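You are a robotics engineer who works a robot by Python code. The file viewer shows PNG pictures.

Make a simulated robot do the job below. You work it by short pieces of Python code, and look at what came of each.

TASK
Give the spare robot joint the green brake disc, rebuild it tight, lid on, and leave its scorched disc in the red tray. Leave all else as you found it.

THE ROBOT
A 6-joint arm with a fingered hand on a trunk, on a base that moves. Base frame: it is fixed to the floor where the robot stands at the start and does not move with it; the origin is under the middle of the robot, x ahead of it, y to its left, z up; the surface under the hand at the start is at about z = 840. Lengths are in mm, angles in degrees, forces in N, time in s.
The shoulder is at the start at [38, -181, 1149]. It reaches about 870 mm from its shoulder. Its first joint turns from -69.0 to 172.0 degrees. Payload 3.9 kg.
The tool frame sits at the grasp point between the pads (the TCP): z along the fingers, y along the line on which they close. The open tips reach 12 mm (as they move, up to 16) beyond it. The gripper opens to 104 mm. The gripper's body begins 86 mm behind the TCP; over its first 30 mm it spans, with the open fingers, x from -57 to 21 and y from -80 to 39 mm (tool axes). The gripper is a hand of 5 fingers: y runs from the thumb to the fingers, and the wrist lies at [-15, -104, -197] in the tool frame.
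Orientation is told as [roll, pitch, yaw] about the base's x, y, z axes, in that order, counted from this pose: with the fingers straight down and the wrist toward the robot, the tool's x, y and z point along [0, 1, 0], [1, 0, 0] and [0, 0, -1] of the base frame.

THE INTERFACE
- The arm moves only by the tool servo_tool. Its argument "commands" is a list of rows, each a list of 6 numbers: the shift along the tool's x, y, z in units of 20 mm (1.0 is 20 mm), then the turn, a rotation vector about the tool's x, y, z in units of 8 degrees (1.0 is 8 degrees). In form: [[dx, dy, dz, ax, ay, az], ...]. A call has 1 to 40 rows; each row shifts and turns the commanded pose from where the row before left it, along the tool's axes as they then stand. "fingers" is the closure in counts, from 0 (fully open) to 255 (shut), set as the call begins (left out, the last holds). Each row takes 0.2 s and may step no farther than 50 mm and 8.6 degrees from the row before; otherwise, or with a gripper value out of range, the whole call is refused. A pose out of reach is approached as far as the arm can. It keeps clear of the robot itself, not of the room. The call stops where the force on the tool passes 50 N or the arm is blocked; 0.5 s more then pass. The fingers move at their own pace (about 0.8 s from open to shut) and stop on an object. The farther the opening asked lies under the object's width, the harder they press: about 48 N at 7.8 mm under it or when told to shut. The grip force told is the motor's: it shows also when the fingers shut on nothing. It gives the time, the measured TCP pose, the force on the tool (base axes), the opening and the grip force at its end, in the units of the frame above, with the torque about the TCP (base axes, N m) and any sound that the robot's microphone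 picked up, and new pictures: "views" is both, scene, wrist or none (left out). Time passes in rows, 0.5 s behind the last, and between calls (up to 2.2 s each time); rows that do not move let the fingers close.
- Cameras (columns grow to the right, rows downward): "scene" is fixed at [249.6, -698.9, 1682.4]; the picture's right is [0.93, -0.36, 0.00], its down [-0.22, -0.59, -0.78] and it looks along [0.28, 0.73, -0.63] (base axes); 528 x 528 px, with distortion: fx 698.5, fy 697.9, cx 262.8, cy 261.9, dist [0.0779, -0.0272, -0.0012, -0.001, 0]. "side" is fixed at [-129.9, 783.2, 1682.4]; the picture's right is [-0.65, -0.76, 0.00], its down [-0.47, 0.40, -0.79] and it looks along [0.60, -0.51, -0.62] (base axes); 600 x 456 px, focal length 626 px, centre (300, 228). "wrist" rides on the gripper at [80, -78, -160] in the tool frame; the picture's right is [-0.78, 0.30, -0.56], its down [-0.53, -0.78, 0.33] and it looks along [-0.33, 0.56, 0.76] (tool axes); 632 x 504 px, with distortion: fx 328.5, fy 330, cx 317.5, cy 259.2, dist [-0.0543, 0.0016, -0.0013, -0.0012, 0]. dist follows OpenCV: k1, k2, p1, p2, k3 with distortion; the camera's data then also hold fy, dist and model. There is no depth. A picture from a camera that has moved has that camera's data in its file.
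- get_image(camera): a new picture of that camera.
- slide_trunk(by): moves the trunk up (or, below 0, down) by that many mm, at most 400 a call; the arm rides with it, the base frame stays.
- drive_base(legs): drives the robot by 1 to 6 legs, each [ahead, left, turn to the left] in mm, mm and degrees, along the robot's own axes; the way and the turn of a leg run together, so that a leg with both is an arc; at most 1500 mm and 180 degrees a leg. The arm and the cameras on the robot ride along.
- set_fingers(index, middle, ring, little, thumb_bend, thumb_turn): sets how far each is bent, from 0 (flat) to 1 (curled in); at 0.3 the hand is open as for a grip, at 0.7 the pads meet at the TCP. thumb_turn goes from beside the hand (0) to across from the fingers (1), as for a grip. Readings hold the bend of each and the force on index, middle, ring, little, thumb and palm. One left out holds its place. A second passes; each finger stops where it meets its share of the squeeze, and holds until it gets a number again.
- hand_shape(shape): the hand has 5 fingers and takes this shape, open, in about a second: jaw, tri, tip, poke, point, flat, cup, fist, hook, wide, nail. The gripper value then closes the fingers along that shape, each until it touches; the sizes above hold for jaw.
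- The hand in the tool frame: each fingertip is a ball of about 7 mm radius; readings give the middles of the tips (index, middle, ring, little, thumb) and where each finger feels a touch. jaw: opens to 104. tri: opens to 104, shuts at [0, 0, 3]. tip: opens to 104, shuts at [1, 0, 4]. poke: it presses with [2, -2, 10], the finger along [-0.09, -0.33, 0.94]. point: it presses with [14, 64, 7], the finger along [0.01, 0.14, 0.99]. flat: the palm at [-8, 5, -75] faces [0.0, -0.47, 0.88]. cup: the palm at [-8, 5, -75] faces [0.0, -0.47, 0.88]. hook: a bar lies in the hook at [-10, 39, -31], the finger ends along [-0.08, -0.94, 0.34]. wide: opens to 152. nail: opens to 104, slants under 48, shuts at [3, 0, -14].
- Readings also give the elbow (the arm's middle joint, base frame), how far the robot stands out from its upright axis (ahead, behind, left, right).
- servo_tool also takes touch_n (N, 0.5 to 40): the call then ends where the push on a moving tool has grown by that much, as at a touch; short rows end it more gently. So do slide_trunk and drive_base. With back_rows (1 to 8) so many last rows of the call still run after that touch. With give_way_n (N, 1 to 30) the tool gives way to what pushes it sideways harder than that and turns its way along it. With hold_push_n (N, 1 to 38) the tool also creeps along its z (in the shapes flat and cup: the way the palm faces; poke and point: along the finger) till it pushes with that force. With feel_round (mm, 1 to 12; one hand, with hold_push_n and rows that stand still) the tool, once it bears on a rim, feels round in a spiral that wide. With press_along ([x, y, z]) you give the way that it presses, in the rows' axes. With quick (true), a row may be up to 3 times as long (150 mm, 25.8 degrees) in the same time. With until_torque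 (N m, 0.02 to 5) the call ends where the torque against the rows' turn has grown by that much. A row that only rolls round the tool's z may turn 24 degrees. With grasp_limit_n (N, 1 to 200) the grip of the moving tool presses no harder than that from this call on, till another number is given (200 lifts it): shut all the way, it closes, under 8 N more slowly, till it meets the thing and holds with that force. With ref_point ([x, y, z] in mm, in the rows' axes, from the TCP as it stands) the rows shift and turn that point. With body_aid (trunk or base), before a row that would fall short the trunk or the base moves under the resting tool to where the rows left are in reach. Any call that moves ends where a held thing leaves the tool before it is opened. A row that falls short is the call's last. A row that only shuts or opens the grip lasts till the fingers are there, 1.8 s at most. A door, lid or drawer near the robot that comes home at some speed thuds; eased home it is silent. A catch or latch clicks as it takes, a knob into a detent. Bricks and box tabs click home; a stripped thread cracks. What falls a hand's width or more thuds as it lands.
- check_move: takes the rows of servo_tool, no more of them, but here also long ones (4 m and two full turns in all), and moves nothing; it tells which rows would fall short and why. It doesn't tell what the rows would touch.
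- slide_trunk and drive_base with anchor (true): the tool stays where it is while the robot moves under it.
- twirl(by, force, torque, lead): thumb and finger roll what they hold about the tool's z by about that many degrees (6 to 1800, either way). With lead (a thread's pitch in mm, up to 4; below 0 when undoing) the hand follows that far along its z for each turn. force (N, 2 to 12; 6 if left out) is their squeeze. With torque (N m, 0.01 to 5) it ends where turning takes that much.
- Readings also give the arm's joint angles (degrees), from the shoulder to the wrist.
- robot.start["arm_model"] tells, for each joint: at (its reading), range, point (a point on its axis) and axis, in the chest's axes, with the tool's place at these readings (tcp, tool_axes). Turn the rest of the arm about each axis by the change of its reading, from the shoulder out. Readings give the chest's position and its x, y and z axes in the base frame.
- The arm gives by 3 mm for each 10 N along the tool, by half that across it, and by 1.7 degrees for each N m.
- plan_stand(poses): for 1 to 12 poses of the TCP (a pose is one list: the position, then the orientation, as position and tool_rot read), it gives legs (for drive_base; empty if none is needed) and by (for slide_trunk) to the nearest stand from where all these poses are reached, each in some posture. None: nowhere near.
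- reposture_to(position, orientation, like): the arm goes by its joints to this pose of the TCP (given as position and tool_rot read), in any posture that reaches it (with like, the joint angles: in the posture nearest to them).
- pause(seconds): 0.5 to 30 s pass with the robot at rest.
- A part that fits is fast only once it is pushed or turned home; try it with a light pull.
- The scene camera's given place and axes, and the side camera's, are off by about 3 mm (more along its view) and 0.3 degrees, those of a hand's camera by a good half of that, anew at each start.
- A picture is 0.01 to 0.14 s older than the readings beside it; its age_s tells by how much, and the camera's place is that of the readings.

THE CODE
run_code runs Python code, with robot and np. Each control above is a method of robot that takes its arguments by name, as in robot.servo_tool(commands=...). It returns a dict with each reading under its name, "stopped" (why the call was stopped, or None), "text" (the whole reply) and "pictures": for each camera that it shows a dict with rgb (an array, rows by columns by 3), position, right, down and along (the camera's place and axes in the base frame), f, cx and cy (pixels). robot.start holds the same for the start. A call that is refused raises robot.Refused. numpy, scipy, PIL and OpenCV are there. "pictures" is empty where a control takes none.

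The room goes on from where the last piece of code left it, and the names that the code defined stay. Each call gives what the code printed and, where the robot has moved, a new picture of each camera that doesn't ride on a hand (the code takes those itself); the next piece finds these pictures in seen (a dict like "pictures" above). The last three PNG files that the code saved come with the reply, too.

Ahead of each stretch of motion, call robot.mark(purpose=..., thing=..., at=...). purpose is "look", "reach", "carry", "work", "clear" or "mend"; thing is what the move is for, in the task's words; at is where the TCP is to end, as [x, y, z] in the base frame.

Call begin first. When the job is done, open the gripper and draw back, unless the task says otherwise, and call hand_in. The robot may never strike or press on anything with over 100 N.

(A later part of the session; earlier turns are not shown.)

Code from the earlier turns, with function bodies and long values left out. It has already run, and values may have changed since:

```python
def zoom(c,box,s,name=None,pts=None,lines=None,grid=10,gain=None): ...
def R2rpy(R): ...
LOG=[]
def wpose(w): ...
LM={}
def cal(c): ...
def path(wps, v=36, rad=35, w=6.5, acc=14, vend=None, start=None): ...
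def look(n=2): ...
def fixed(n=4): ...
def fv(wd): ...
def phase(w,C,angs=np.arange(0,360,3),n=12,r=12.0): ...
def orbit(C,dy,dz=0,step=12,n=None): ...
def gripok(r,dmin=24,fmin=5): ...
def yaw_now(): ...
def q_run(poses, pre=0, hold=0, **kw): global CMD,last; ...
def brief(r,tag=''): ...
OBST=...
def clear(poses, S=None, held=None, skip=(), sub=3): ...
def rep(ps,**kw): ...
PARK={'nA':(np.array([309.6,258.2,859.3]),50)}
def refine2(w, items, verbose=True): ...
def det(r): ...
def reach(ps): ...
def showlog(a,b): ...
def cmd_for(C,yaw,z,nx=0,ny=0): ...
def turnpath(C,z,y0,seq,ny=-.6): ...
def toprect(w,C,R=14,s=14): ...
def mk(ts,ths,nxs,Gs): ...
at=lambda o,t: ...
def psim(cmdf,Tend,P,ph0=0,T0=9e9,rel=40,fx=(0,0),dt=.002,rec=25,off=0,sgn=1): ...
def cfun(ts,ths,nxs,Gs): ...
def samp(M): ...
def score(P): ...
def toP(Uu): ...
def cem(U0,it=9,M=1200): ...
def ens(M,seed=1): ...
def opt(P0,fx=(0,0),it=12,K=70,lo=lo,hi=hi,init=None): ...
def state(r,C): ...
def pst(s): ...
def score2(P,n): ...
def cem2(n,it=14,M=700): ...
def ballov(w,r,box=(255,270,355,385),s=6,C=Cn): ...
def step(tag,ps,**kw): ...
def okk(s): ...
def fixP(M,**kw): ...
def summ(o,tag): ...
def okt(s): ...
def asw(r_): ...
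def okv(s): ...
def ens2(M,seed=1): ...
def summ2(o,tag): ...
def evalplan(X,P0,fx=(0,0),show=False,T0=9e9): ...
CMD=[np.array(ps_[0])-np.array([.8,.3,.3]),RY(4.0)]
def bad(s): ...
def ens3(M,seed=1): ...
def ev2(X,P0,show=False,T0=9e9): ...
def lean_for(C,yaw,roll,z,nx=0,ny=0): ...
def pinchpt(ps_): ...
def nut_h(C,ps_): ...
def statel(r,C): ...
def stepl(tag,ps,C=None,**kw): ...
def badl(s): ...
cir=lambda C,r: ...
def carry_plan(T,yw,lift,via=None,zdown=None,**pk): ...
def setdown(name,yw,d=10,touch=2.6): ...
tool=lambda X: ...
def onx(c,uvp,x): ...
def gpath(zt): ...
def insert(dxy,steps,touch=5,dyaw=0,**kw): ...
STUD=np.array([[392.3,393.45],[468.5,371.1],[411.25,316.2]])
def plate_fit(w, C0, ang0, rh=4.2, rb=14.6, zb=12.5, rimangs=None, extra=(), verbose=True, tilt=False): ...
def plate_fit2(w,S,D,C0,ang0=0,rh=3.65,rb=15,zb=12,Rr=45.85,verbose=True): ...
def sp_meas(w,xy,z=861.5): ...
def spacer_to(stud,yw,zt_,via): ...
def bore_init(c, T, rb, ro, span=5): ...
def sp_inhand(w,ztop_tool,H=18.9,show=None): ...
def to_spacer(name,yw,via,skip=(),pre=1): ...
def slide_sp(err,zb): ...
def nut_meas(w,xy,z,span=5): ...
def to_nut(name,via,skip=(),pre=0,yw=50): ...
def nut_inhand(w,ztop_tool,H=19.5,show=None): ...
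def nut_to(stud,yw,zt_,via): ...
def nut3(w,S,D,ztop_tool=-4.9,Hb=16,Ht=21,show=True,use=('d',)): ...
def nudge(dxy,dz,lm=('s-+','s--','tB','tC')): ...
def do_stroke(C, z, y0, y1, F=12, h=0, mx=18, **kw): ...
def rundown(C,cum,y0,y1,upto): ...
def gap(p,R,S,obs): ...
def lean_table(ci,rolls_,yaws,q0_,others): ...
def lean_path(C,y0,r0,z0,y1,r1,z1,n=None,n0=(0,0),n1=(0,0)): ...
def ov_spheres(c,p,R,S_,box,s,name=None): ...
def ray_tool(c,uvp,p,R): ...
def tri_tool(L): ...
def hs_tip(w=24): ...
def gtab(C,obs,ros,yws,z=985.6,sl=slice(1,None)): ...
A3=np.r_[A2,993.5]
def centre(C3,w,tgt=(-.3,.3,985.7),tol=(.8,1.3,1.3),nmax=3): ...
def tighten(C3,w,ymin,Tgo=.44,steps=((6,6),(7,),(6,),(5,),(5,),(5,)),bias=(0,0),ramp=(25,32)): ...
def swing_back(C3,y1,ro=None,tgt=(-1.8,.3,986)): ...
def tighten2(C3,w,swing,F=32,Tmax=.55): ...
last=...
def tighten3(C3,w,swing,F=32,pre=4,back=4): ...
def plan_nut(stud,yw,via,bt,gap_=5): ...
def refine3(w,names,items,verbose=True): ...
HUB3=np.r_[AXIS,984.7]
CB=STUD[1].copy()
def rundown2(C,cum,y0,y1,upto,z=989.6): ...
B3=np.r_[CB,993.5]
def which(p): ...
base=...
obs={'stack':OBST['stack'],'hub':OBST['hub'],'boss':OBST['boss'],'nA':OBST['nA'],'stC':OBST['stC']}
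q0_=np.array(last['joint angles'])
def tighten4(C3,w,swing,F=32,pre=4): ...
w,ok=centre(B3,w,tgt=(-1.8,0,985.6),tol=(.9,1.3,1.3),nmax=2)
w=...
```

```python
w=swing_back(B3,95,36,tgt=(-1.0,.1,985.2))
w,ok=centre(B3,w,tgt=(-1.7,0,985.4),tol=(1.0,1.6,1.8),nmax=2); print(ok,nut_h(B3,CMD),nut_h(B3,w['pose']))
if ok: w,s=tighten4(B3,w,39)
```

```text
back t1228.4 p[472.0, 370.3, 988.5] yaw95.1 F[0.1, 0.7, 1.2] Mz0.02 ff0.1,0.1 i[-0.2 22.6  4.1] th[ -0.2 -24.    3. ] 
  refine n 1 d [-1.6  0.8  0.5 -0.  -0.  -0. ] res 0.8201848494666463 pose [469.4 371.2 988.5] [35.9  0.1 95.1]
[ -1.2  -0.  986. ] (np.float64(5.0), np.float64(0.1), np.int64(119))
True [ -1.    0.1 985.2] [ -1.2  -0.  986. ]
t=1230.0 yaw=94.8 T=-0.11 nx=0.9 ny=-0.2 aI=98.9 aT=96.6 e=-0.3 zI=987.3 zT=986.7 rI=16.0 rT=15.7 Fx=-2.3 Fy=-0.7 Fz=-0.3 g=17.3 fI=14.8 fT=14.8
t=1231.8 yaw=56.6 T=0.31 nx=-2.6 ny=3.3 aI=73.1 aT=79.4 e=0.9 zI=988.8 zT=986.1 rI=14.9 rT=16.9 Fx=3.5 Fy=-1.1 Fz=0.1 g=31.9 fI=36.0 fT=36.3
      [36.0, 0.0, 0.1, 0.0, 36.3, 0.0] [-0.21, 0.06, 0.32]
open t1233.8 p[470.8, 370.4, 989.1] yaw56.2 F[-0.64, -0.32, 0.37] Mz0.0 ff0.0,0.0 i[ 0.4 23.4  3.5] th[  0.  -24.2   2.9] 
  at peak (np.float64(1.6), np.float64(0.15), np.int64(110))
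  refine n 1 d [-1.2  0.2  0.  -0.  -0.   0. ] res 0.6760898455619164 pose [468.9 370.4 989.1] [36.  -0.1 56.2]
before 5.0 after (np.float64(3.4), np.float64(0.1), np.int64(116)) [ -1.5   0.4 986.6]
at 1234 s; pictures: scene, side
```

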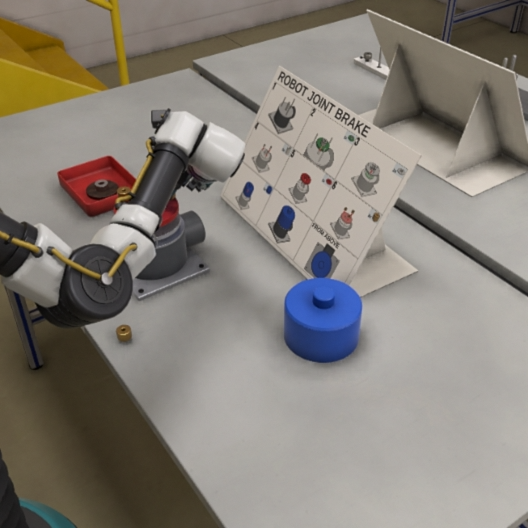

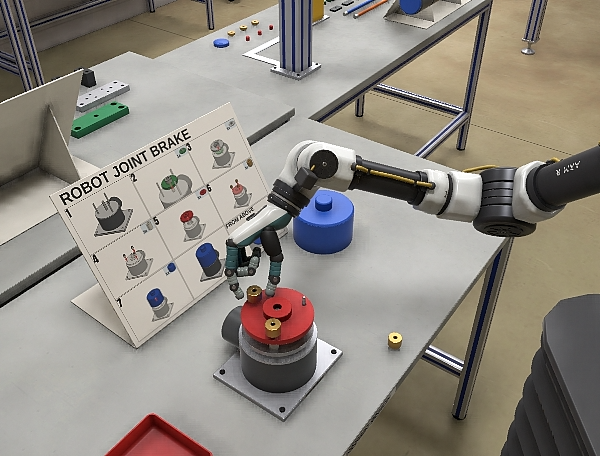

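```python
OBST['nB']=(CB[0],CB[1],12,993.5)
xy=PARK['nC'][0][:2]; g=cmd_for(xy,50,858.9,.3,0); up=(g[0]+[0,0,22],g[1])
for v2 in ([350,275,1012.],[340,285,1012.],[345,260,1005.]):
    via=[(CMD[0]+[0,0,32],None),(np.array(v2),50)]
    ps=path(via+[(up[0]+[0,0,22],50),up],rad=[13]*(len(via)-1)+[40,12],w=7.5,vend=4)
    print(reach(ps+[g])); pr=rep(ps,S=hs_tip(32),skip=('pC','nB')); print(clear(ps[1:],S=hs_tip(32),skip=('pC',)))
print(pr)
```

```text
(True, 'every row is in reach')
rows 14 margin 5.0 smin 33.0 dq 12.0 [(3.8, 'hub', [469.0, 370.0, 991.0]), (8.8, 'stack', [469.0, 370.0, 991.0]), (17.9, 'stC', [390.0, 307.0, 1014.0]), (44.5, 'nA', [420.0, 331.0, 1017.0])]
[(0.1, 'nB', [468.0, 369.0, 998.0]), (6.7, 'hub', [468.0, 369.0, 998.0]), (15.6, 'stack', [468.0, 369.0, 998.0]), (17.9, 'stC', [390.0, 307.0, 1014.0])]
(True, 'every row is in reach')
rows 14 margin 5.0 smin 35.0 dq 13.0 [(3.8, 'hub', [469.0, 370.0, 991.0]), (8.8, 'stack', [469.0, 370.0, 991.0]), (19.6, 'stC', [415.0, 335.0, 1016.0]), (39.1, 'nA', [407.0, 329.0, 1016.0])]
[(0.1, 'nB', [468.0, 369.0, 998.0]), (6.7, 'hub', [468.0, 369.0, 998.0]), (15.7, 'stack', [468.0, 369.0, 998.0]), (19.6, 'stC', [415.0, 335.0, 1016.0])]
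(True, 'every row is in reach')
rows 13 margin 5.0 smin 30.0 dq 13.0 [(3.8, 'hub', [469.0, 370.0, 991.0]), (9.0, 'stack', [469.0, 370.0, 991.0]), (13.3, 'stC', [397.0, 306.0, 1011.0]), (46.6, 'nA', [422.0, 329.0, 1014.0])]
[(-0.5, 'nB', [468.0, 369.0, 998.0]), (6.7, 'hub', [468.0, 369.0, 998.0]), (13.3, 'stC', [397.0, 306.0, 1011.0]), (15.9, 'stack', [468.0, 369.0, 998.0])]
[[ 469.  370.  997.   45.   80.    1.   16.   38.   93.   72.  -70.    8.]
 [ 464.  366. 1018.   44.   80.    5.   15.   41.   98.   71.  -71.   12.]
 [ 439.  344. 1016.   34.   71.   12.    6.   44.  110.   63.  -68.   20.]
 [ 414.  321. 1013.   24.   57.   10.   -2.   46.  120.   53.  -68.   26.]
 [ 389.  299. 1010.   15.   44.   11.   -9.   46.  129.   42.  -70.   31.]
 [ 364.  276. 1006.    8.   35.   13.  -14.   41.  136.   29.  -76.   31.]
 [ 345.  250.  990.    5.   32.   10.  -21.   37.  139.   20.  -77.   29.]
 [ 339.  227.  964.    6.   30.    9.  -30.   41.  138.   16.  -67.   32.]
 [ 335.  205.  937.    9.   31.   10.  -37.   44.  135.   13.  -58.   37.]
 [ 331.  186.  915.   12.   33.    7.  -42.   45.  132.   10.  -51.   39.]
 [ 330.  177.  897.   14.   40.    3.  -43.   43.  130.    9.  -48.   37.]
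 [ 329.  177.  885.   16.   48.    4.  -41.   39.  128.   10.  -48.   33.]
 [ 329.  177.  881.   17.   50.    1.  -41.   38.  127.   10.  -48.   31.]]
at 1234 s; pictures: scene, side
```

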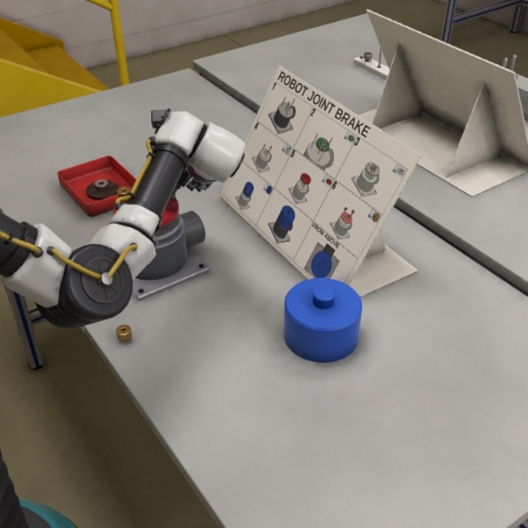

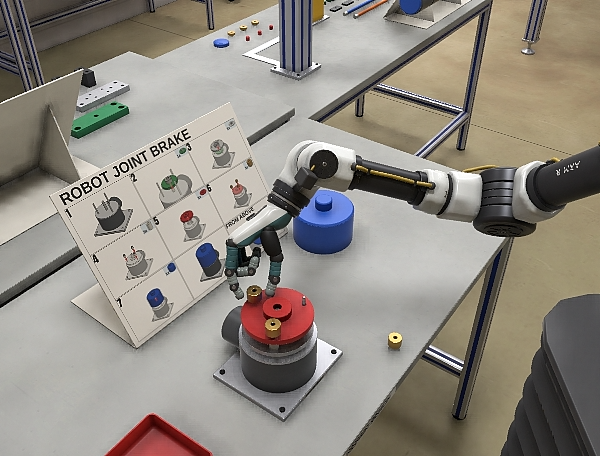

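```python
best=None
for yw_ in (35,42,50):
    g=cmd_for(xy,yw_,858.9,.3,0); up=(g[0]+[0,0,22],g[1]); via=[(CMD[0]+[0,0,33],None),(np.array([345,280,1010.]),max(yw_,45))]
    ps=path(via+[(up[0]+[0,0,22],yw_),up],rad=[13,40,12],w=7.5,vend=4); ok=reach(ps+[g]); pr=rep(ps,S=hs_tip(32),skip=('pC','nB')); print(yw_,ok)
    if ok[0] and pr[:,4].min()>=30 and best is None: best=(yw_,via)
print(best)
out=to_nut('nC',best[1],skip=('nB',),yw=best[0])
if out:
    w,e=out; zoom(cal(w),(240,250,400,400),5,'w1.png',grid=20,gain=.7)
```

```text
rows 14 margin 6.0 smin 41.0 dq 14.0 [(3.8, 'hub', [469.0, 370.0, 991.0]), (8.8, 'stack', [469.0, 370.0, 991.0]), (18.5, 'stC', [388.0, 311.0, 1014.0]), (42.4, 'nA', [411.0, 328.0, 1016.0])]
35 (True, 'every row is in reach')
rows 14 margin 6.0 smin 40.0 dq 13.0 [(3.8, 'hub', [469.0, 370.0, 991.0]), (8.8, 'stack', [469.0, 370.0, 991.0]), (18.5, 'stC', [388.0, 311.0, 1014.0]), (42.4, 'nA', [411.0, 328.0, 1016.0])]
42 (True, 'every row is in reach')
rows 14 margin 5.0 smin 34.0 dq 12.0 [(3.8, 'hub', [469.0, 370.0, 991.0]), (8.8, 'stack', [469.0, 370.0, 991.0]), (18.9, 'stC', [419.0, 333.0, 1016.0]), (41.8, 'nA', [411.0, 328.0, 1016.0])]
50 (True, 'every row is in reach')
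(35, [(array([ 469.4,  370.4, 1020.7]), None), (array([ 345.,  280., 1010.]), 45)])
rows 14 margin 6.0 smin 41.0 dq 14.0 [(1.9, 'hub', [469.0, 370.0, 991.0]), (7.8, 'stack', [469.0, 370.0, 991.0]), (17.8, 'stC', [388.0, 311.0, 1014.0]), (41.4, 'nA', [411.0, 328.0, 1016.0])]
[[469.0, 370.0, 997.0], [466.0, 368.0, 1018.0], [443.0, 351.0, 1018.0], [419.0, 334.0, 1016.0], [396.0, 317.0, 1014.0], [372.0, 300.0, 1012.0], [351.0, 277.0, 1002.0], [341.0, 252.0, 981.0], [337.0, 229.0, 957.0], [334.0, 205.0, 933.0], [331.0, 186.0, 913.0], [329.0, 177.0, 896.0], [329.0, 177.0, 885.0], [329.0, 177.0, 881.0]]
over t1237.7 p[330.7, 176.1, 881.2] yaw35.1 F[-0.3, -0.9, 0.0] Mz0.01 ff0.0,0.0 i[-0.2 23.8  4.1] th[ -0.7 -25.5   3.4] 
  seen [329.7 177. ] move [ -0.7   0.7 -22.5]
down t1238.8 p[328.9, 177.7, 859.0] yaw35.1 F[-0.1, -0.5, -0.7] Mz0.03 ff0.0,0.0 i[-0.2 23.8  4.1] th[ -0.7 -25.5   3.4] 
  in tool [-0.4 -0.8 -3.3]
at 1239 s; pictures: scene, side, w1.png
```

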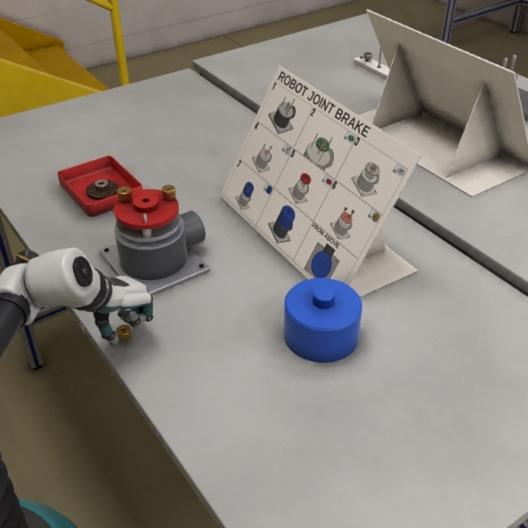

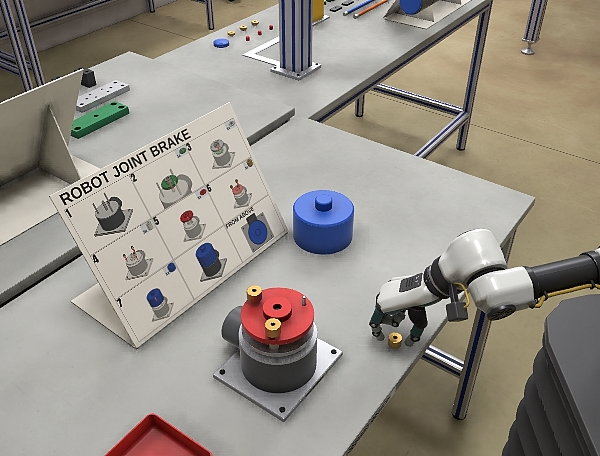

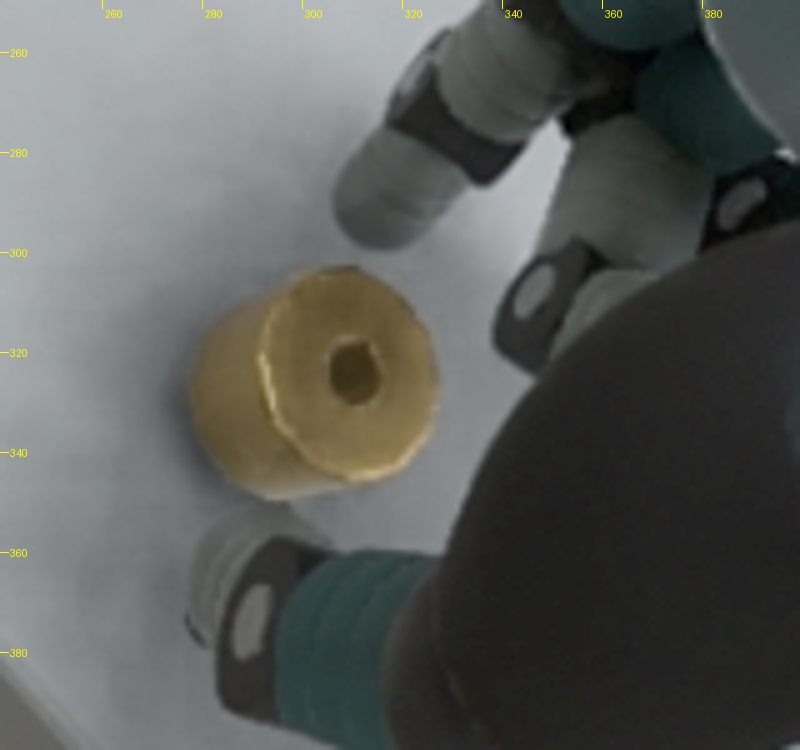

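```python
OBST.pop('pC',None); stC=OBST.pop('stC',None); CC=STUD[2].copy(); C3=np.r_[CC,993.5]
r=q_run([],hold=2,fingers=255,grasp_limit_n=12); brief(r,'grip'); det(r)
if gripok(r):
    w=look(2); CMD[0]=wpose(w)[0].copy(); t_,b_=nut_inhand(w,-4.7,H=16); p,R=wpose(w); bt=(t_-p)@R; bt[2]=16.3; p0=CMD[0].copy(); best=None
    for via in ([(np.array([350,265,1018.]),34)],[(np.array([340,275,1018.]),34)],[(np.array([345,255,1010.]),30)]):
        ps,up=plan_nut(CC,33,via,bt); pr=rep(ps[1:],S=hs_tip(24),held=(12,17)); ok=reach(ps)
        if ok[0] and pr[:,4].min()>=30 and clear(ps[1:],S=hs_tip(24),held=(12,17))[0][0]>7: best=ps; break
    if best:
        robot.mark(purpose='carry',thing='brass nut: onto its stud',at=[float(up[0][0]),float(up[0][1]),995.])
        r=q_run(best,hold=2); brief(r,'over'); det(r)
        w=look(3); S,D=fixed(3); c=cal(w)
        zoom(c,(100,130,500,450),3,'w1.png',grid=20,pts=np.array([LM[k] for k in ('s-+','s--','s++','s+-','tC')]+[B3,A3]),gain=.8)
```

```text
grip t1240.2 p[328.8, 177.5, 858.6] yaw35.1 F[-0.13, 0.17, 0.3] Mz0.0 ff11.2,11.2 i[-0.1 14.8  4. ] th[ -1.2 -18.3   3.1] 
   d 33.1 w 20.1 g 12.1 [[1.0, 11.6, 4.1], None, None, None, [-2.5, -13.2, 2.9]] F [-0.2, 0.0, -1.3] M [-0.02, 0.03, 0.0] None
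  top [328.6 176.1 863.1] bottom [328.2 176.5 847.1] in tool [-1.  -0.8 -4.7] [-0.5 -1.  11.3]
rows 11 margin 6.0 smin 41.0 dq 8.0 [(9.9, 'hub', [411.0, 317.0, 1009.0]), (19.5, 'stack', [411.0, 317.0, 1009.0]), (42.9, 'nB', [411.0, 317.0, 1009.0]), (54.4, 'nA', [411.0, 317.0, 1009.0])]
over t1243.7 p[411.7, 317.5, 1010.0] yaw32.9 F[-0.17, -0.25, -0.8] Mz0.02 ff11.1,11.1 i[ 0.2 16.4  4.4] th[  1.6 -16.6   3. ] 
   d 33.0 w 17.7 g 12.0 [[0.6, 12.1, 4.2], None, None, None, [-0.6, -12.2, 3.9]] F [0.3, 0.1, -0.6] M [0.01, -0.01, 0.02] None
at 1244 s; pictures: scene, side, w1.png
```

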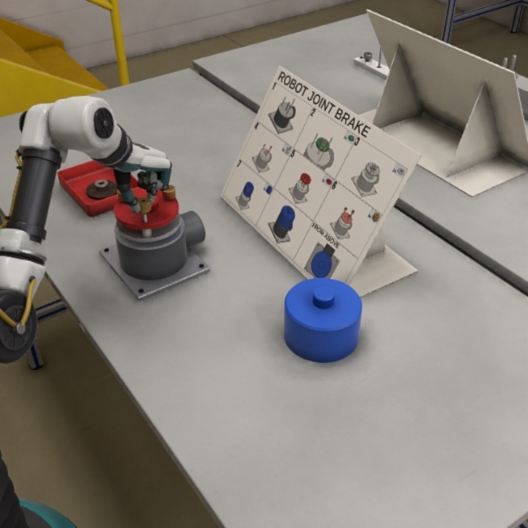

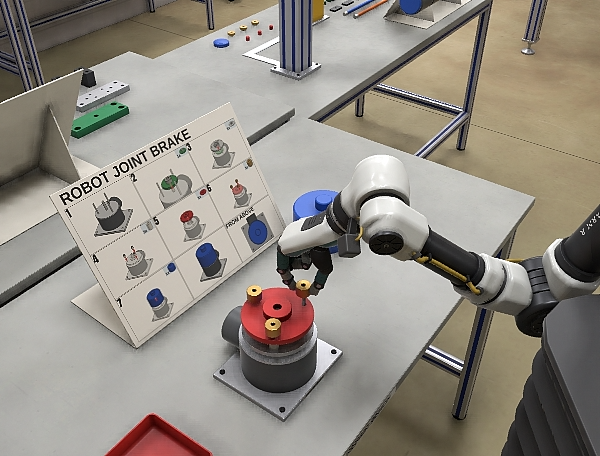

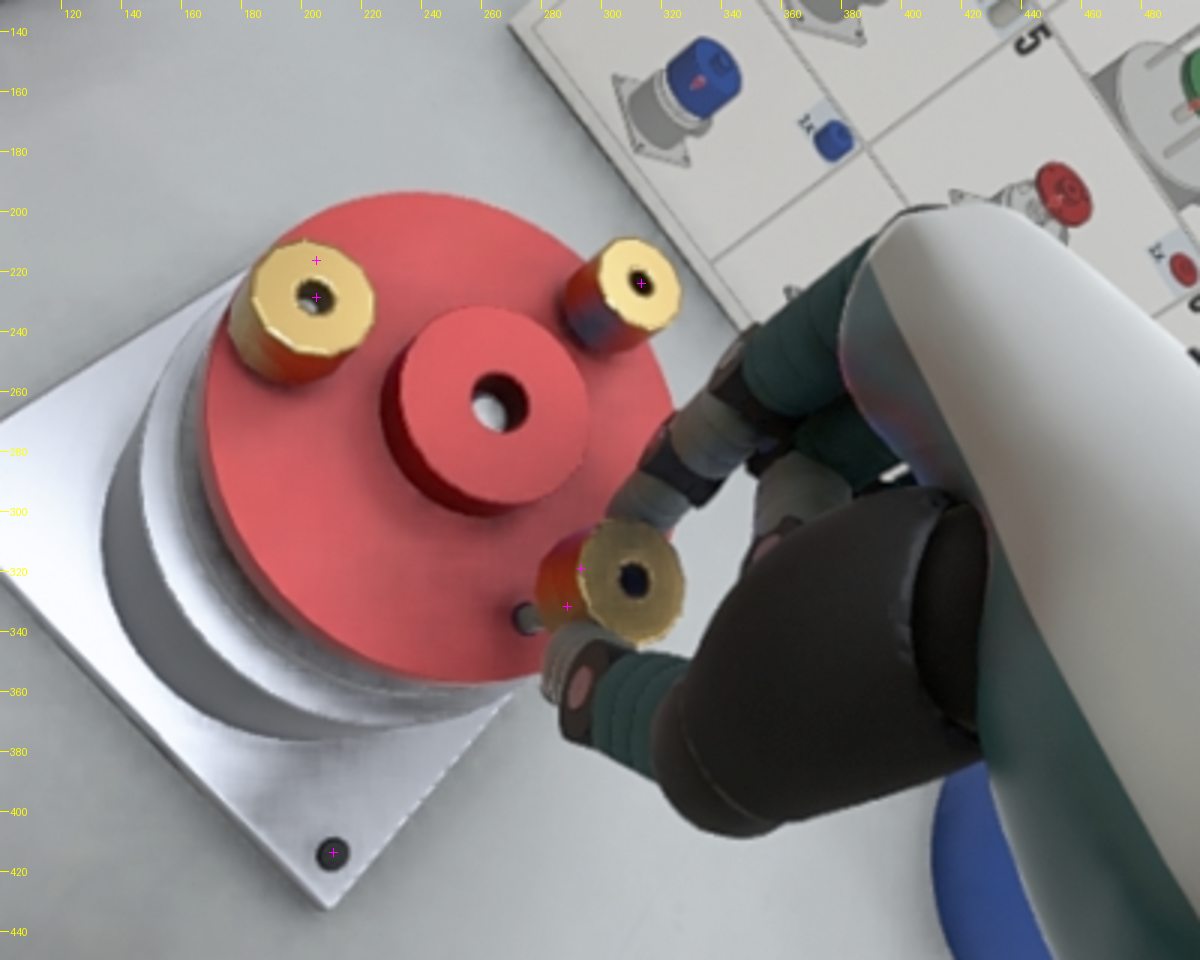

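```python
refine3(w,['s-+','s--'],[(A3,11.9),(B3,11.9)])
t,b,e=nut3(w,S,D,use=('d',))
print('err',e[:2]-CC,t[:2]-CC)
c=cal(w); zoom(c,(160,190,340,360),6,'w1.png',grid=20,lines=[cir(A3,11.9),cir(B3,11.9),cir(HUB3,22.7),cir(np.r_[CC,972.1],3.5),cir(np.r_[CC,987.7],2.5)],gain=.8)
```

```text
refine n 4 d [ 0.4  0.1 -0.1 -0.  -0.   0. ] res 0.6304689365546778 pose [ 411.9  317.5 1009.5] [-0.3  0.  32.9]
  top [ 411.4  317.7 1014.2] body bottom [411.  317.5 998.2] end [410.8 317.4 993.2] top in tool [ 0.5 -0.3 -4.7]
err [-0.4  1.2] [0.1 1.5]
at 1244 s; pictures: n.png, w1.png
```

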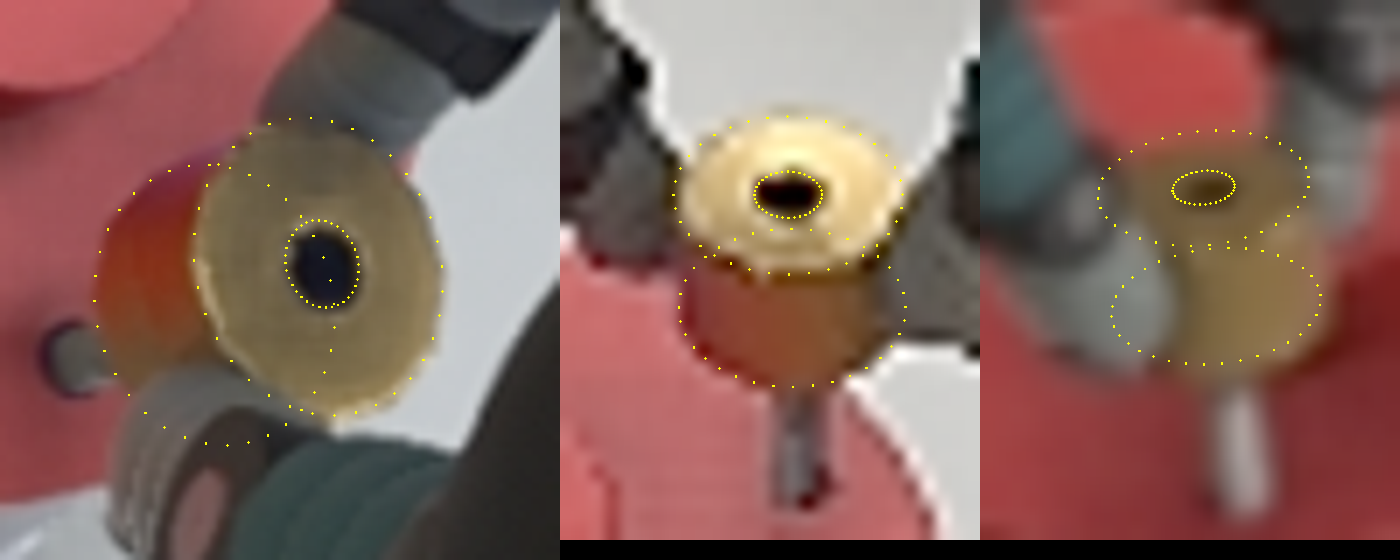

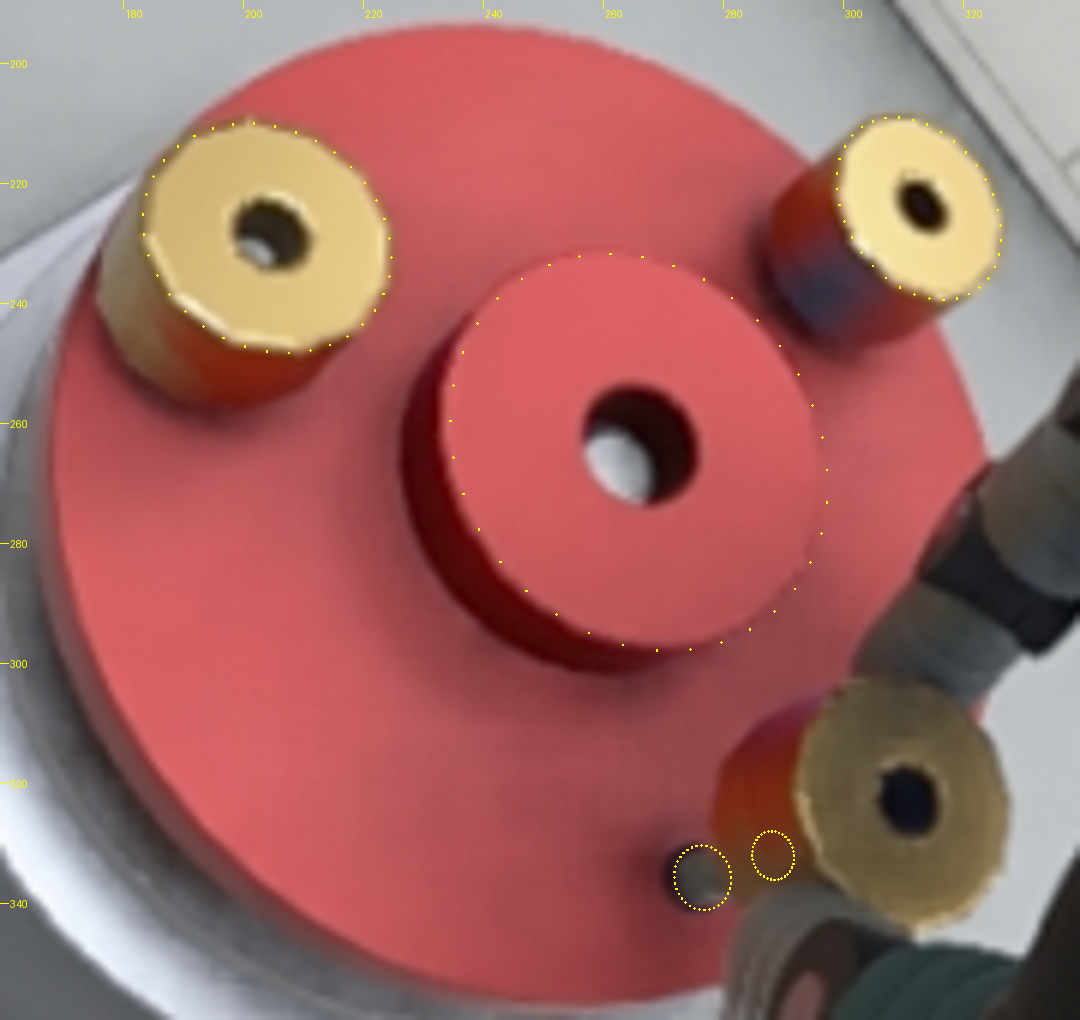

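```python
d=t[2]-998.5
r,tgt_=insert(np.array([.2,-1.25]),[.8,1.7,2.5,2.5]+[(d-7.5)/3]*3+[1.2]*5,touch=3.5)
w=look(3); S,D=fixed(3); refine3(w,['s-+','s--'],[(A3,11.9),(B3,11.9)])
t,b,e=nut3(w,S,D,use=('d',)); print('err',e[:2]-CC,t[:2]-CC)
```

```text
STOP stopped in row 11: the force on the tool changed by as much as was asked; the commanded pose now lies on the row's line, as far along as the tool got
insert t1246.4 p[410.9, 316.4, 994.1] yaw32.9 F[-0.3, 2.1, 1.7] Mz0.03 ff11.7,11.7 i[ 0.2 16.4  4.4] th[  0.1 -17.9   3.3] 
   d 34.3 w 16.7 g 11.7 [[0.9, 11.5, 4.4], None, None, None, [-0.8, -12.2, 3.3]] F [-0.3, 2.1, 1.7] M [-0.02, 0.02, 0.03] stopped in row 11: the force on the tool changed by as much as was asked; the commanded pose now lies on the row's line, as far along as the tool got
  refine n 4 d [0.2 0.3 0.1 0.  0.  0. ] res 0.5456803315468863 pose [411.1 316.5 993.8] [-0.3 -0.  33. ]
  top [410.9 316.2 998. ] body bottom [410.5 316.3 982. ] end [410.3 316.3 977. ] top in tool [-0.1 -0.3 -4.2]
err [-0.9  0.1] [-0.3  0. ]
at 1246 s; pictures: scene, side, n.png
```

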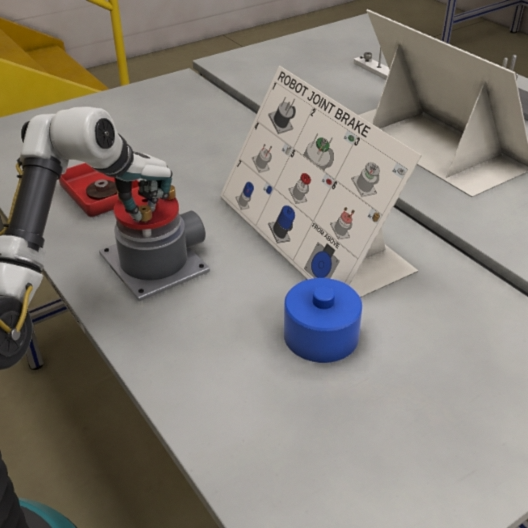

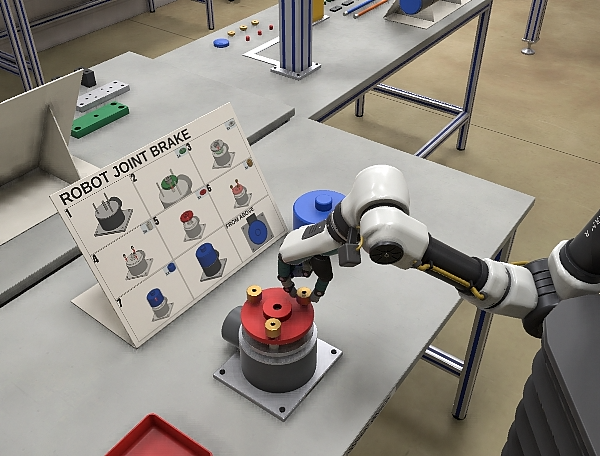

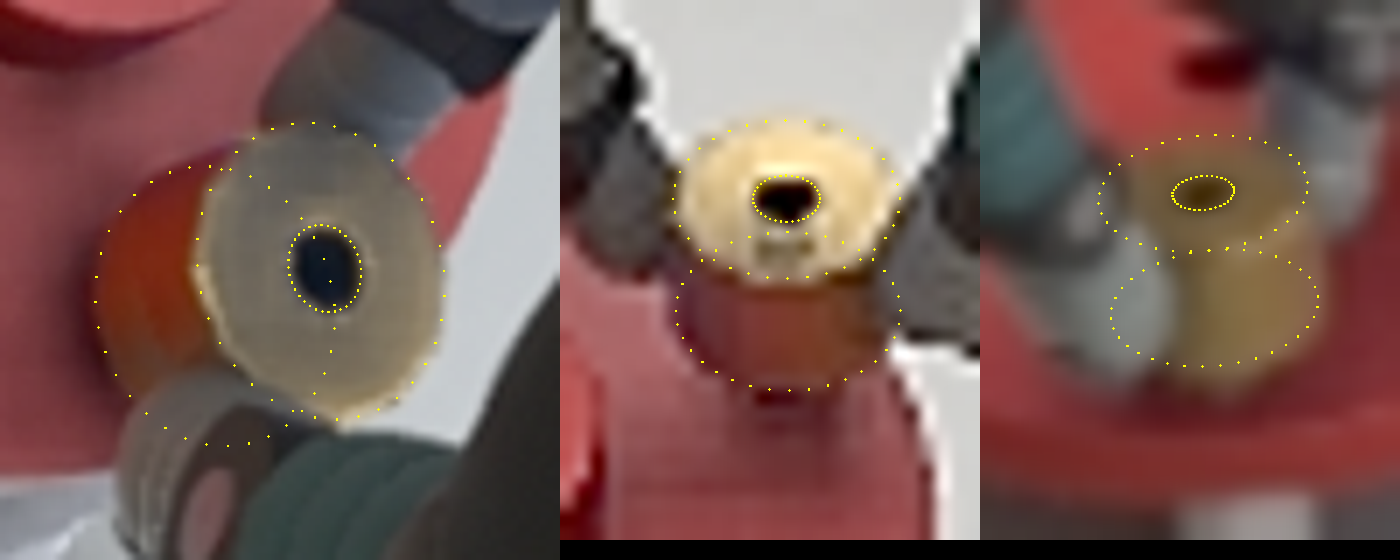

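```python
CMD[0]=w['pose'][0].copy()
robot.mark(purpose='work',thing='brass nut: screw on',at=[float(CC[0]),float(CC[1]),990.])
ps=orbit(CC,-72,dz=-.3,n=10); ps=[(p-[0,0,.7],R) for p,R in ps]; ok=reach(ps); print(ok); rep(ps,S=hs_tip(24))
if ok[0]:
    r=q_run(ps); brief(r,'first'); det(r); cum=72
    if gripok(r):
        r=do_stroke(CC,993.2,33,-39); cum+=72
        if r and gripok(r):
            r=do_stroke(CC,993.0,33,-39,h=3.2); cum+=72; det(r)
    w=look(3); S,D=fixed(3); refine3(w,['s-+','s--'],[(A3,11.9),(B3,11.9)]); t,b,e=nut3(w,S,D,use=('d',),ztop_tool=-(997.5-w['pose'][0][2]))
```

```text
(True, 'every row is in reach')
rows 10 margin 5.0 smin 72.0 dq 7.0 [(6.7, 'hub', [411.0, 316.0, 994.0]), (9.8, 'stack', [411.0, 316.0, 993.0]), (37.6, 'nB', [411.0, 316.0, 994.0]), (42.7, 'nA', [411.0, 316.0, 993.0])]
first t1248.7 p[411.8, 317.8, 993.9] yaw-39.2 F[-0.9, 0.5, 1.9] Mz0.01 ff11.8,11.7 i[ 0.2 16.4  4.4] th[ -1.8 -16.8   3.1] 
   d 33.2 w 16.8 g 12.2 [[0.7, 12.3, 4.3], None, None, None, [-1.3, -11.7, 3.1]] F [-0.9, 0.5, 1.9] M [0.01, 0.01, 0.01] None
turn t1254.4 p[411.9, 316.2, 991.2] yaw-39.2 F[-3.1, -1.2, -0.2] Mz0.07 ff9.9,12.0 i[-0.8 15.8  4.5] th[ -1.6 -17.    3.4] 
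turn t1259.5 p[411.7, 314.5, 993.2] yaw-39.1 F[-3.05, -0.19, -3.1] Mz0.01 ff8.0,9.9 i[-0.5 14.7  4.4] th[ -1.3 -17.4   3.2] 
   d 32.1 w 20.0 g 12.4 [[0.4, 11.1, 4.0], None, None, None, [-1.0, -12.3, 3.4]] F [-3.5, -0.6, -2.5] M [0.0, 0.01, 0.01] None
  refine n 3 d [-0.3 -0.4 -0.5  0.  -0.  -0. ] res 1.1769292990620022 pose [411.2 315.  992.2] [ -0.   -0.  -39.1]
  top [410.8 317.6 998.8] body bottom [410.8 317.7 982.8] end [410.8 317.8 977.8] top in tool [ 1.9 -1.9 -6.6]
at 1260 s; pictures: scene, side, n.png
```

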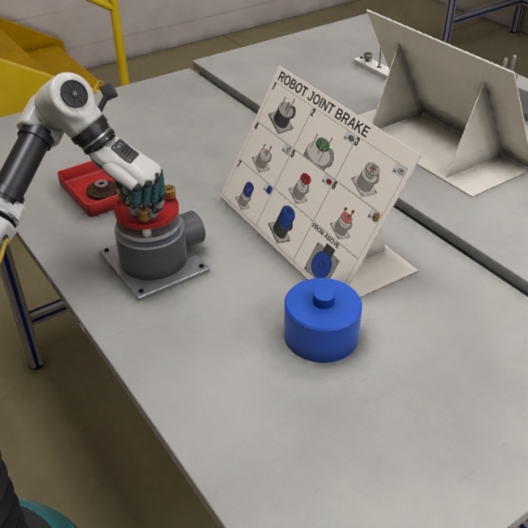

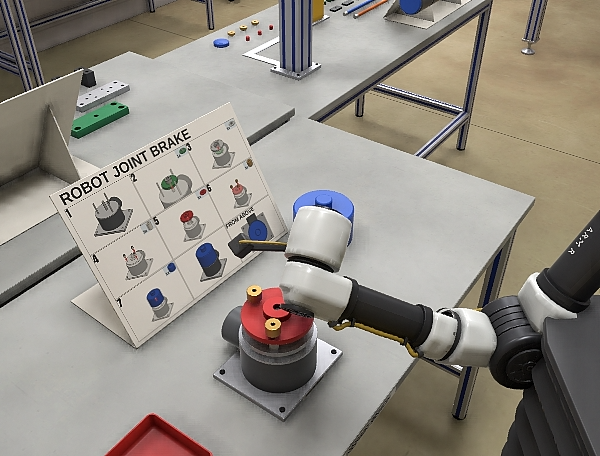

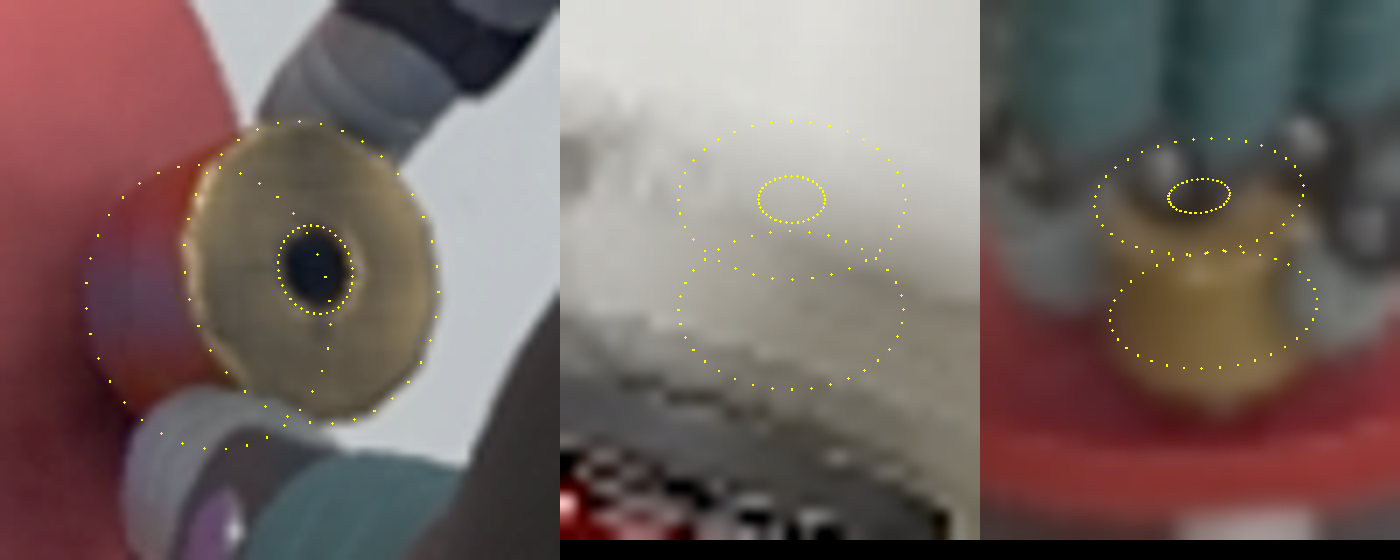

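```python
def nut_z(w,C):
    # height at which the wrist camera's ray through the nut's top meets the stud's axis
    best=None
    for z in np.arange(991,1000,.25):
        pass
    c=cal(w); z0=995.; m=nut_meas(w,C[:2],z0); P=c['position']; d=np.r_[m,z0]-P; s=((C[:2]-P[:2])@d[:2])/(d[:2]@d[:2]); X=P+s*d; return X
print(nut_z(w,CC))
cum,r=rundown(CC,cum,33,-39,1150); print(cum)
w=look(3); refine3(w,['s-+'],[(A3,11.9),(B3,11.9)]); print(nut_z(w,CC),CMD[0])
```

```text
[410.9 316.2 996.9]
turn t1264.4 p[411.9, 314.9, 991.9] yaw-39.1 F[-2.8, -2.0, 0.0] Mz0.04 ff9.7,11.1 i[ 0.3 14.7  3.5] th[ -1.5 -17.5   1.8] 
turn t1268.8 p[411.5, 315.3, 990.9] yaw-39.1 F[-2.4, -0.6, -0.1] Mz0.03 ff9.5,11.2 i[ 1.1 14.5  2.9] th[ -1.9 -18.6   2. ] 
turn t1273.2 p[410.2, 313.3, 990.8] yaw-38.9 F[-3.0, -2.6, -0.3] Mz0.03 ff10.1,11.4 i[-0.1 15.1  3.4] th[ -1.6 -16.8   2.6] 
turn t1278.1 p[411.1, 314.6, 989.8] yaw-39.1 F[-0.8, -2.1, -0.1] Mz0.02 ff11.2,10.7 i[ 0.7 15.1  3.6] th[ -0.9 -17.4   2.3] 
turn t1282.5 p[411.4, 313.7, 990.3] yaw-39.1 F[-3.8, -2.2, 0.4] Mz0.02 ff9.2,11.5 i[-0.1 15.3  3.4] th[ -2.2 -18.8   1.9] 
turn t1287.9 p[411.3, 314.3, 991.9] yaw-39.1 F[-3.0, 0.7, -0.2] Mz0.03 ff9.5,11.5 i[ 0.8 15.1  2.9] th[  0.5 -17.8   1.8] 
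turn t1292.8 p[411.0, 314.2, 990.3] yaw-38.7 F[-4.4, -2.2, 1.7] Mz0.04 ff10.1,11.8 i[ 0.8 14.9  4.7] th[ -2.8 -17.7   3.4] 
turn t1297.6 p[411.0, 315.6, 988.6] yaw-38.8 F[-3.2, -0.8, 0.2] Mz0.03 ff9.3,11.3 i[ 0.6 15.5  4.3] th[  0.  -16.5   2.4] 
turn t1302.5 p[411.9, 314.0, 990.7] yaw-39.2 F[-4.4, -2.0, 0.6] Mz0.04 ff9.6,12.4 i[-0.5 14.9  2.6] th[ -1.5 -17.3   2.8] 
turn t1308.2 p[411.3, 314.9, 990.8] yaw-39.1 F[-2.1, 0.0, -0.2] Mz0.05 ff9.3,11.0 i[-0.8 14.6  3.3] th[ -2.  -16.6   1.9] 
turn t1312.6 p[412.1, 315.1, 990.3] yaw-38.9 F[-2.0, -0.3, -0.5] Mz0.04 ff9.3,10.6 i[ 0.9 14.4  4. ] th[ -1.4 -17.9   2.2] 
turn t1317.5 p[410.7, 314.6, 989.6] yaw-39.1 F[-3.1, -1.2, -0.8] Mz0.04 ff9.9,11.6 i[ 1.5 14.5  4. ] th[ -1.  -18.3   2.2] 
turn t1322.4 p[412.1, 316.0, 988.0] yaw-39.0 F[-1.8, 0.8, -0.3] Mz0.04 ff10.0,11.6 i[-0.3 15.7  4.1] th[ -0.2 -18.2   3.2] 
1152
  skip [393.  394.5 993.5  11.1]
  refine n 2 d [-0.9 -0.8 -0.1  0.  -0.  -0. ] res 1.1347558237092212 pose [411.2 314.9 988.7] [  0.2  -0.1 -39. ]
[411.1 316.2 994. ] [411.2 316.2 989.9]
at 1322 s; pictures: scene, side
```

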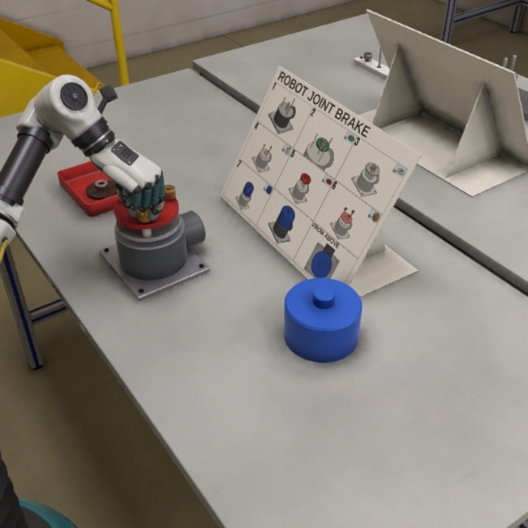

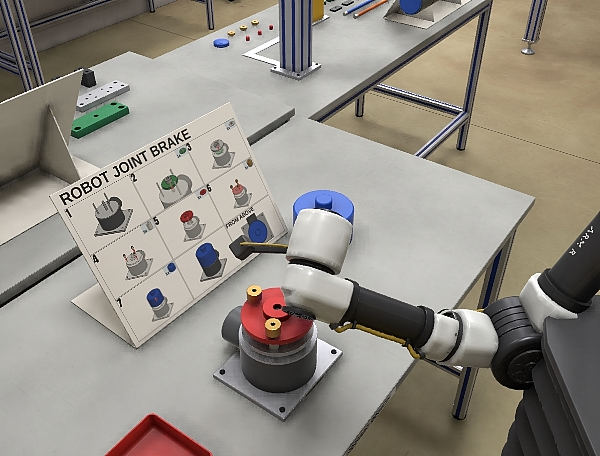

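```python
CMD[0]+=np.array([0,-1.1,-.4])
cum,r=rundown2(C3,cum,33,-39,1900); print(cum); det(r)
r=q_run([],pre=1,fingers=fv(33)); brief(r,'open')
w=look(3); refine3(w,['s-+'],[(B3,11.9)]); print(nut_z(w,CC),phase(w,C3))
obs={'stack':OBST['stack'],'hub':OBST['hub'],'boss':OBST['boss'],'nA':OBST['nA'],'nB':OBST['nB']}
gtab(CC,obs,[39,47,55],[60,50,40,30,20,10,0,-10,-20,-30,-40])
y_from=yaw_now(); lean_table(2,[39,47,55],[60,50,40,30,20,10,0,-10,-20,-30],np.array(last['joint angles']),{'nA':OBST['nA'],'nB':OBST['nB']})
```

```text
turn t1327.5 p[411.8, 314.8, 989.8] yaw-39.1 F[0.1, -3.3, -0.7] Mz0.03 ff10.5,9.5 i[-0.5 15.5  3.9] th[ -0.7 -17.8   2.2] 
turn t1332.5 p[411.2, 315.4, 989.6] yaw-39.0 F[-1.3, -1.5, 0.7] Mz0.01 ff11.1,10.4 i[-0.7 15.3  3.6] th[ -0.9 -18.2   2.9] 
turn t1337.4 p[411.3, 315.4, 989.1] yaw-38.8 F[-1.3, -3.2, -0.4] Mz0.05 ff9.9,9.9 i[ 1.4 15.2  3.7] th[  0.5 -18.5   2.6] 
turn t1342.4 p[412.5, 316.1, 989.2] yaw-39.0 F[-0.1, -2.1, 1.5] Mz0.03 ff10.7,10.3 i[-0.7 14.3  3.8] th[ -1.4 -18.5   1.7] 
turn t1347.8 p[412.8, 315.1, 989.7] yaw-38.9 F[-1.2, -1.8, 0.5] Mz0.09 ff11.7,12.4 i[ 0.7 14.7  3.4] th[ -2.  -18.    3.2] 
  STOP stopped in row 7: the torque grew by the amount asked; the commanded pose is now the measured one
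turn t1353.8 p[413.0, 315.4, 991.3] yaw-24.7 F[-0.4, -0.2, -0.1] Mz0.16 ff12.0,13.1 i[ 0.5 13.9  3.9] th[ -3.  -17.8   3. ] 
stopped at 1569.7 [0.0, 0.01, 0.16]
1569.7
   d 31.7 w 15.7 g 12.2 [[0.0, 10.2, 4.4], None, None, None, [-0.8, -12.9, 2.3]] F [-0.4, -0.2, -0.1] M [0.0, 0.01, 0.16] stopped in row 7: the torque grew by the amount asked; the commanded pose is now the measured one
open t1356.0 p[411.3, 316.3, 990.0] yaw-24.9 F[-0.11, -0.27, 0.22] Mz0.02 ff0.0,0.0 i[ 0.1 24.1  3.5] th[  0.  -25.3   2.6] 
  refine n 2 d [-0.3 -0.2 -0.3  0.  -0.  -0. ] res 0.5770802348677405 pose [411.5 316.4 990. ] [  0.3   0.1 -25. ]
[411.1 316.1 993.3] (np.float64(10.1), np.float64(0.15), np.int64(116))
39 60:6.1hub0 50:8.1hub0 40:10.9hub0 30:14.3hub0 20:17.6stack0 10:17.6stack0 0:17.6stack0 -10:17.6stack0 -20:17.7stack0 -30:18.1stack0 -40:18.7stack0
47 60:5.4hub0 50:8.0hub0 40:11.3hub0 30:15.0hub0 20:16.3stack0 10:16.3stack0 0:16.3stack0 -10:16.3stack0 -20:16.6stack0 -30:17.2stack0 -40:17.9stack0
55 60:4.8hub0 50:7.8hub0 40:11.6hub0 30:14.8stack0 20:14.8stack0 10:14.8stack0 0:14.8stack0 -10:14.9stack0 -20:15.4stack0 -30:16.1stack0 -40:16.9stack0
roll 39: 60:m40/s67/g-2hu 50:m33/s61/g-0hu 40:m28/s57/g2hu 30:m24/s66/g5hu 20:m22/s66/g6st 10:m20/s66/g6st 0:m19/s70/g6st -10:m20/s76/g6st -20:m22/s82/g6st -30:m20/s83/g6st 
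roll 47: 60:m46/s67/g-2hu 50:m38/s57/g-0hu 40:m31/s45/g2hu 30:m27/s49/g5hu 20:m24/s65/g6st 10:m22/s71/g6st 0:m21/s73/g6st -10:m21/s79/g6st -20:m23/s81/g6st -30:m21/s78/g6st 
roll 55: 60:m53/s67/g-2hu 50:m45/s61/g-0hu 40:m36/s38/g2hu 30:m30/s33/g5hu 20:m27/s48/g6st 10:m26/s65/g6st 0:m24/s70/g6st -10:m24/s70/g6st -20:m25/s68/g6st -30:m23/s66/g6st
at 1356 s; pictures: scene, side
```

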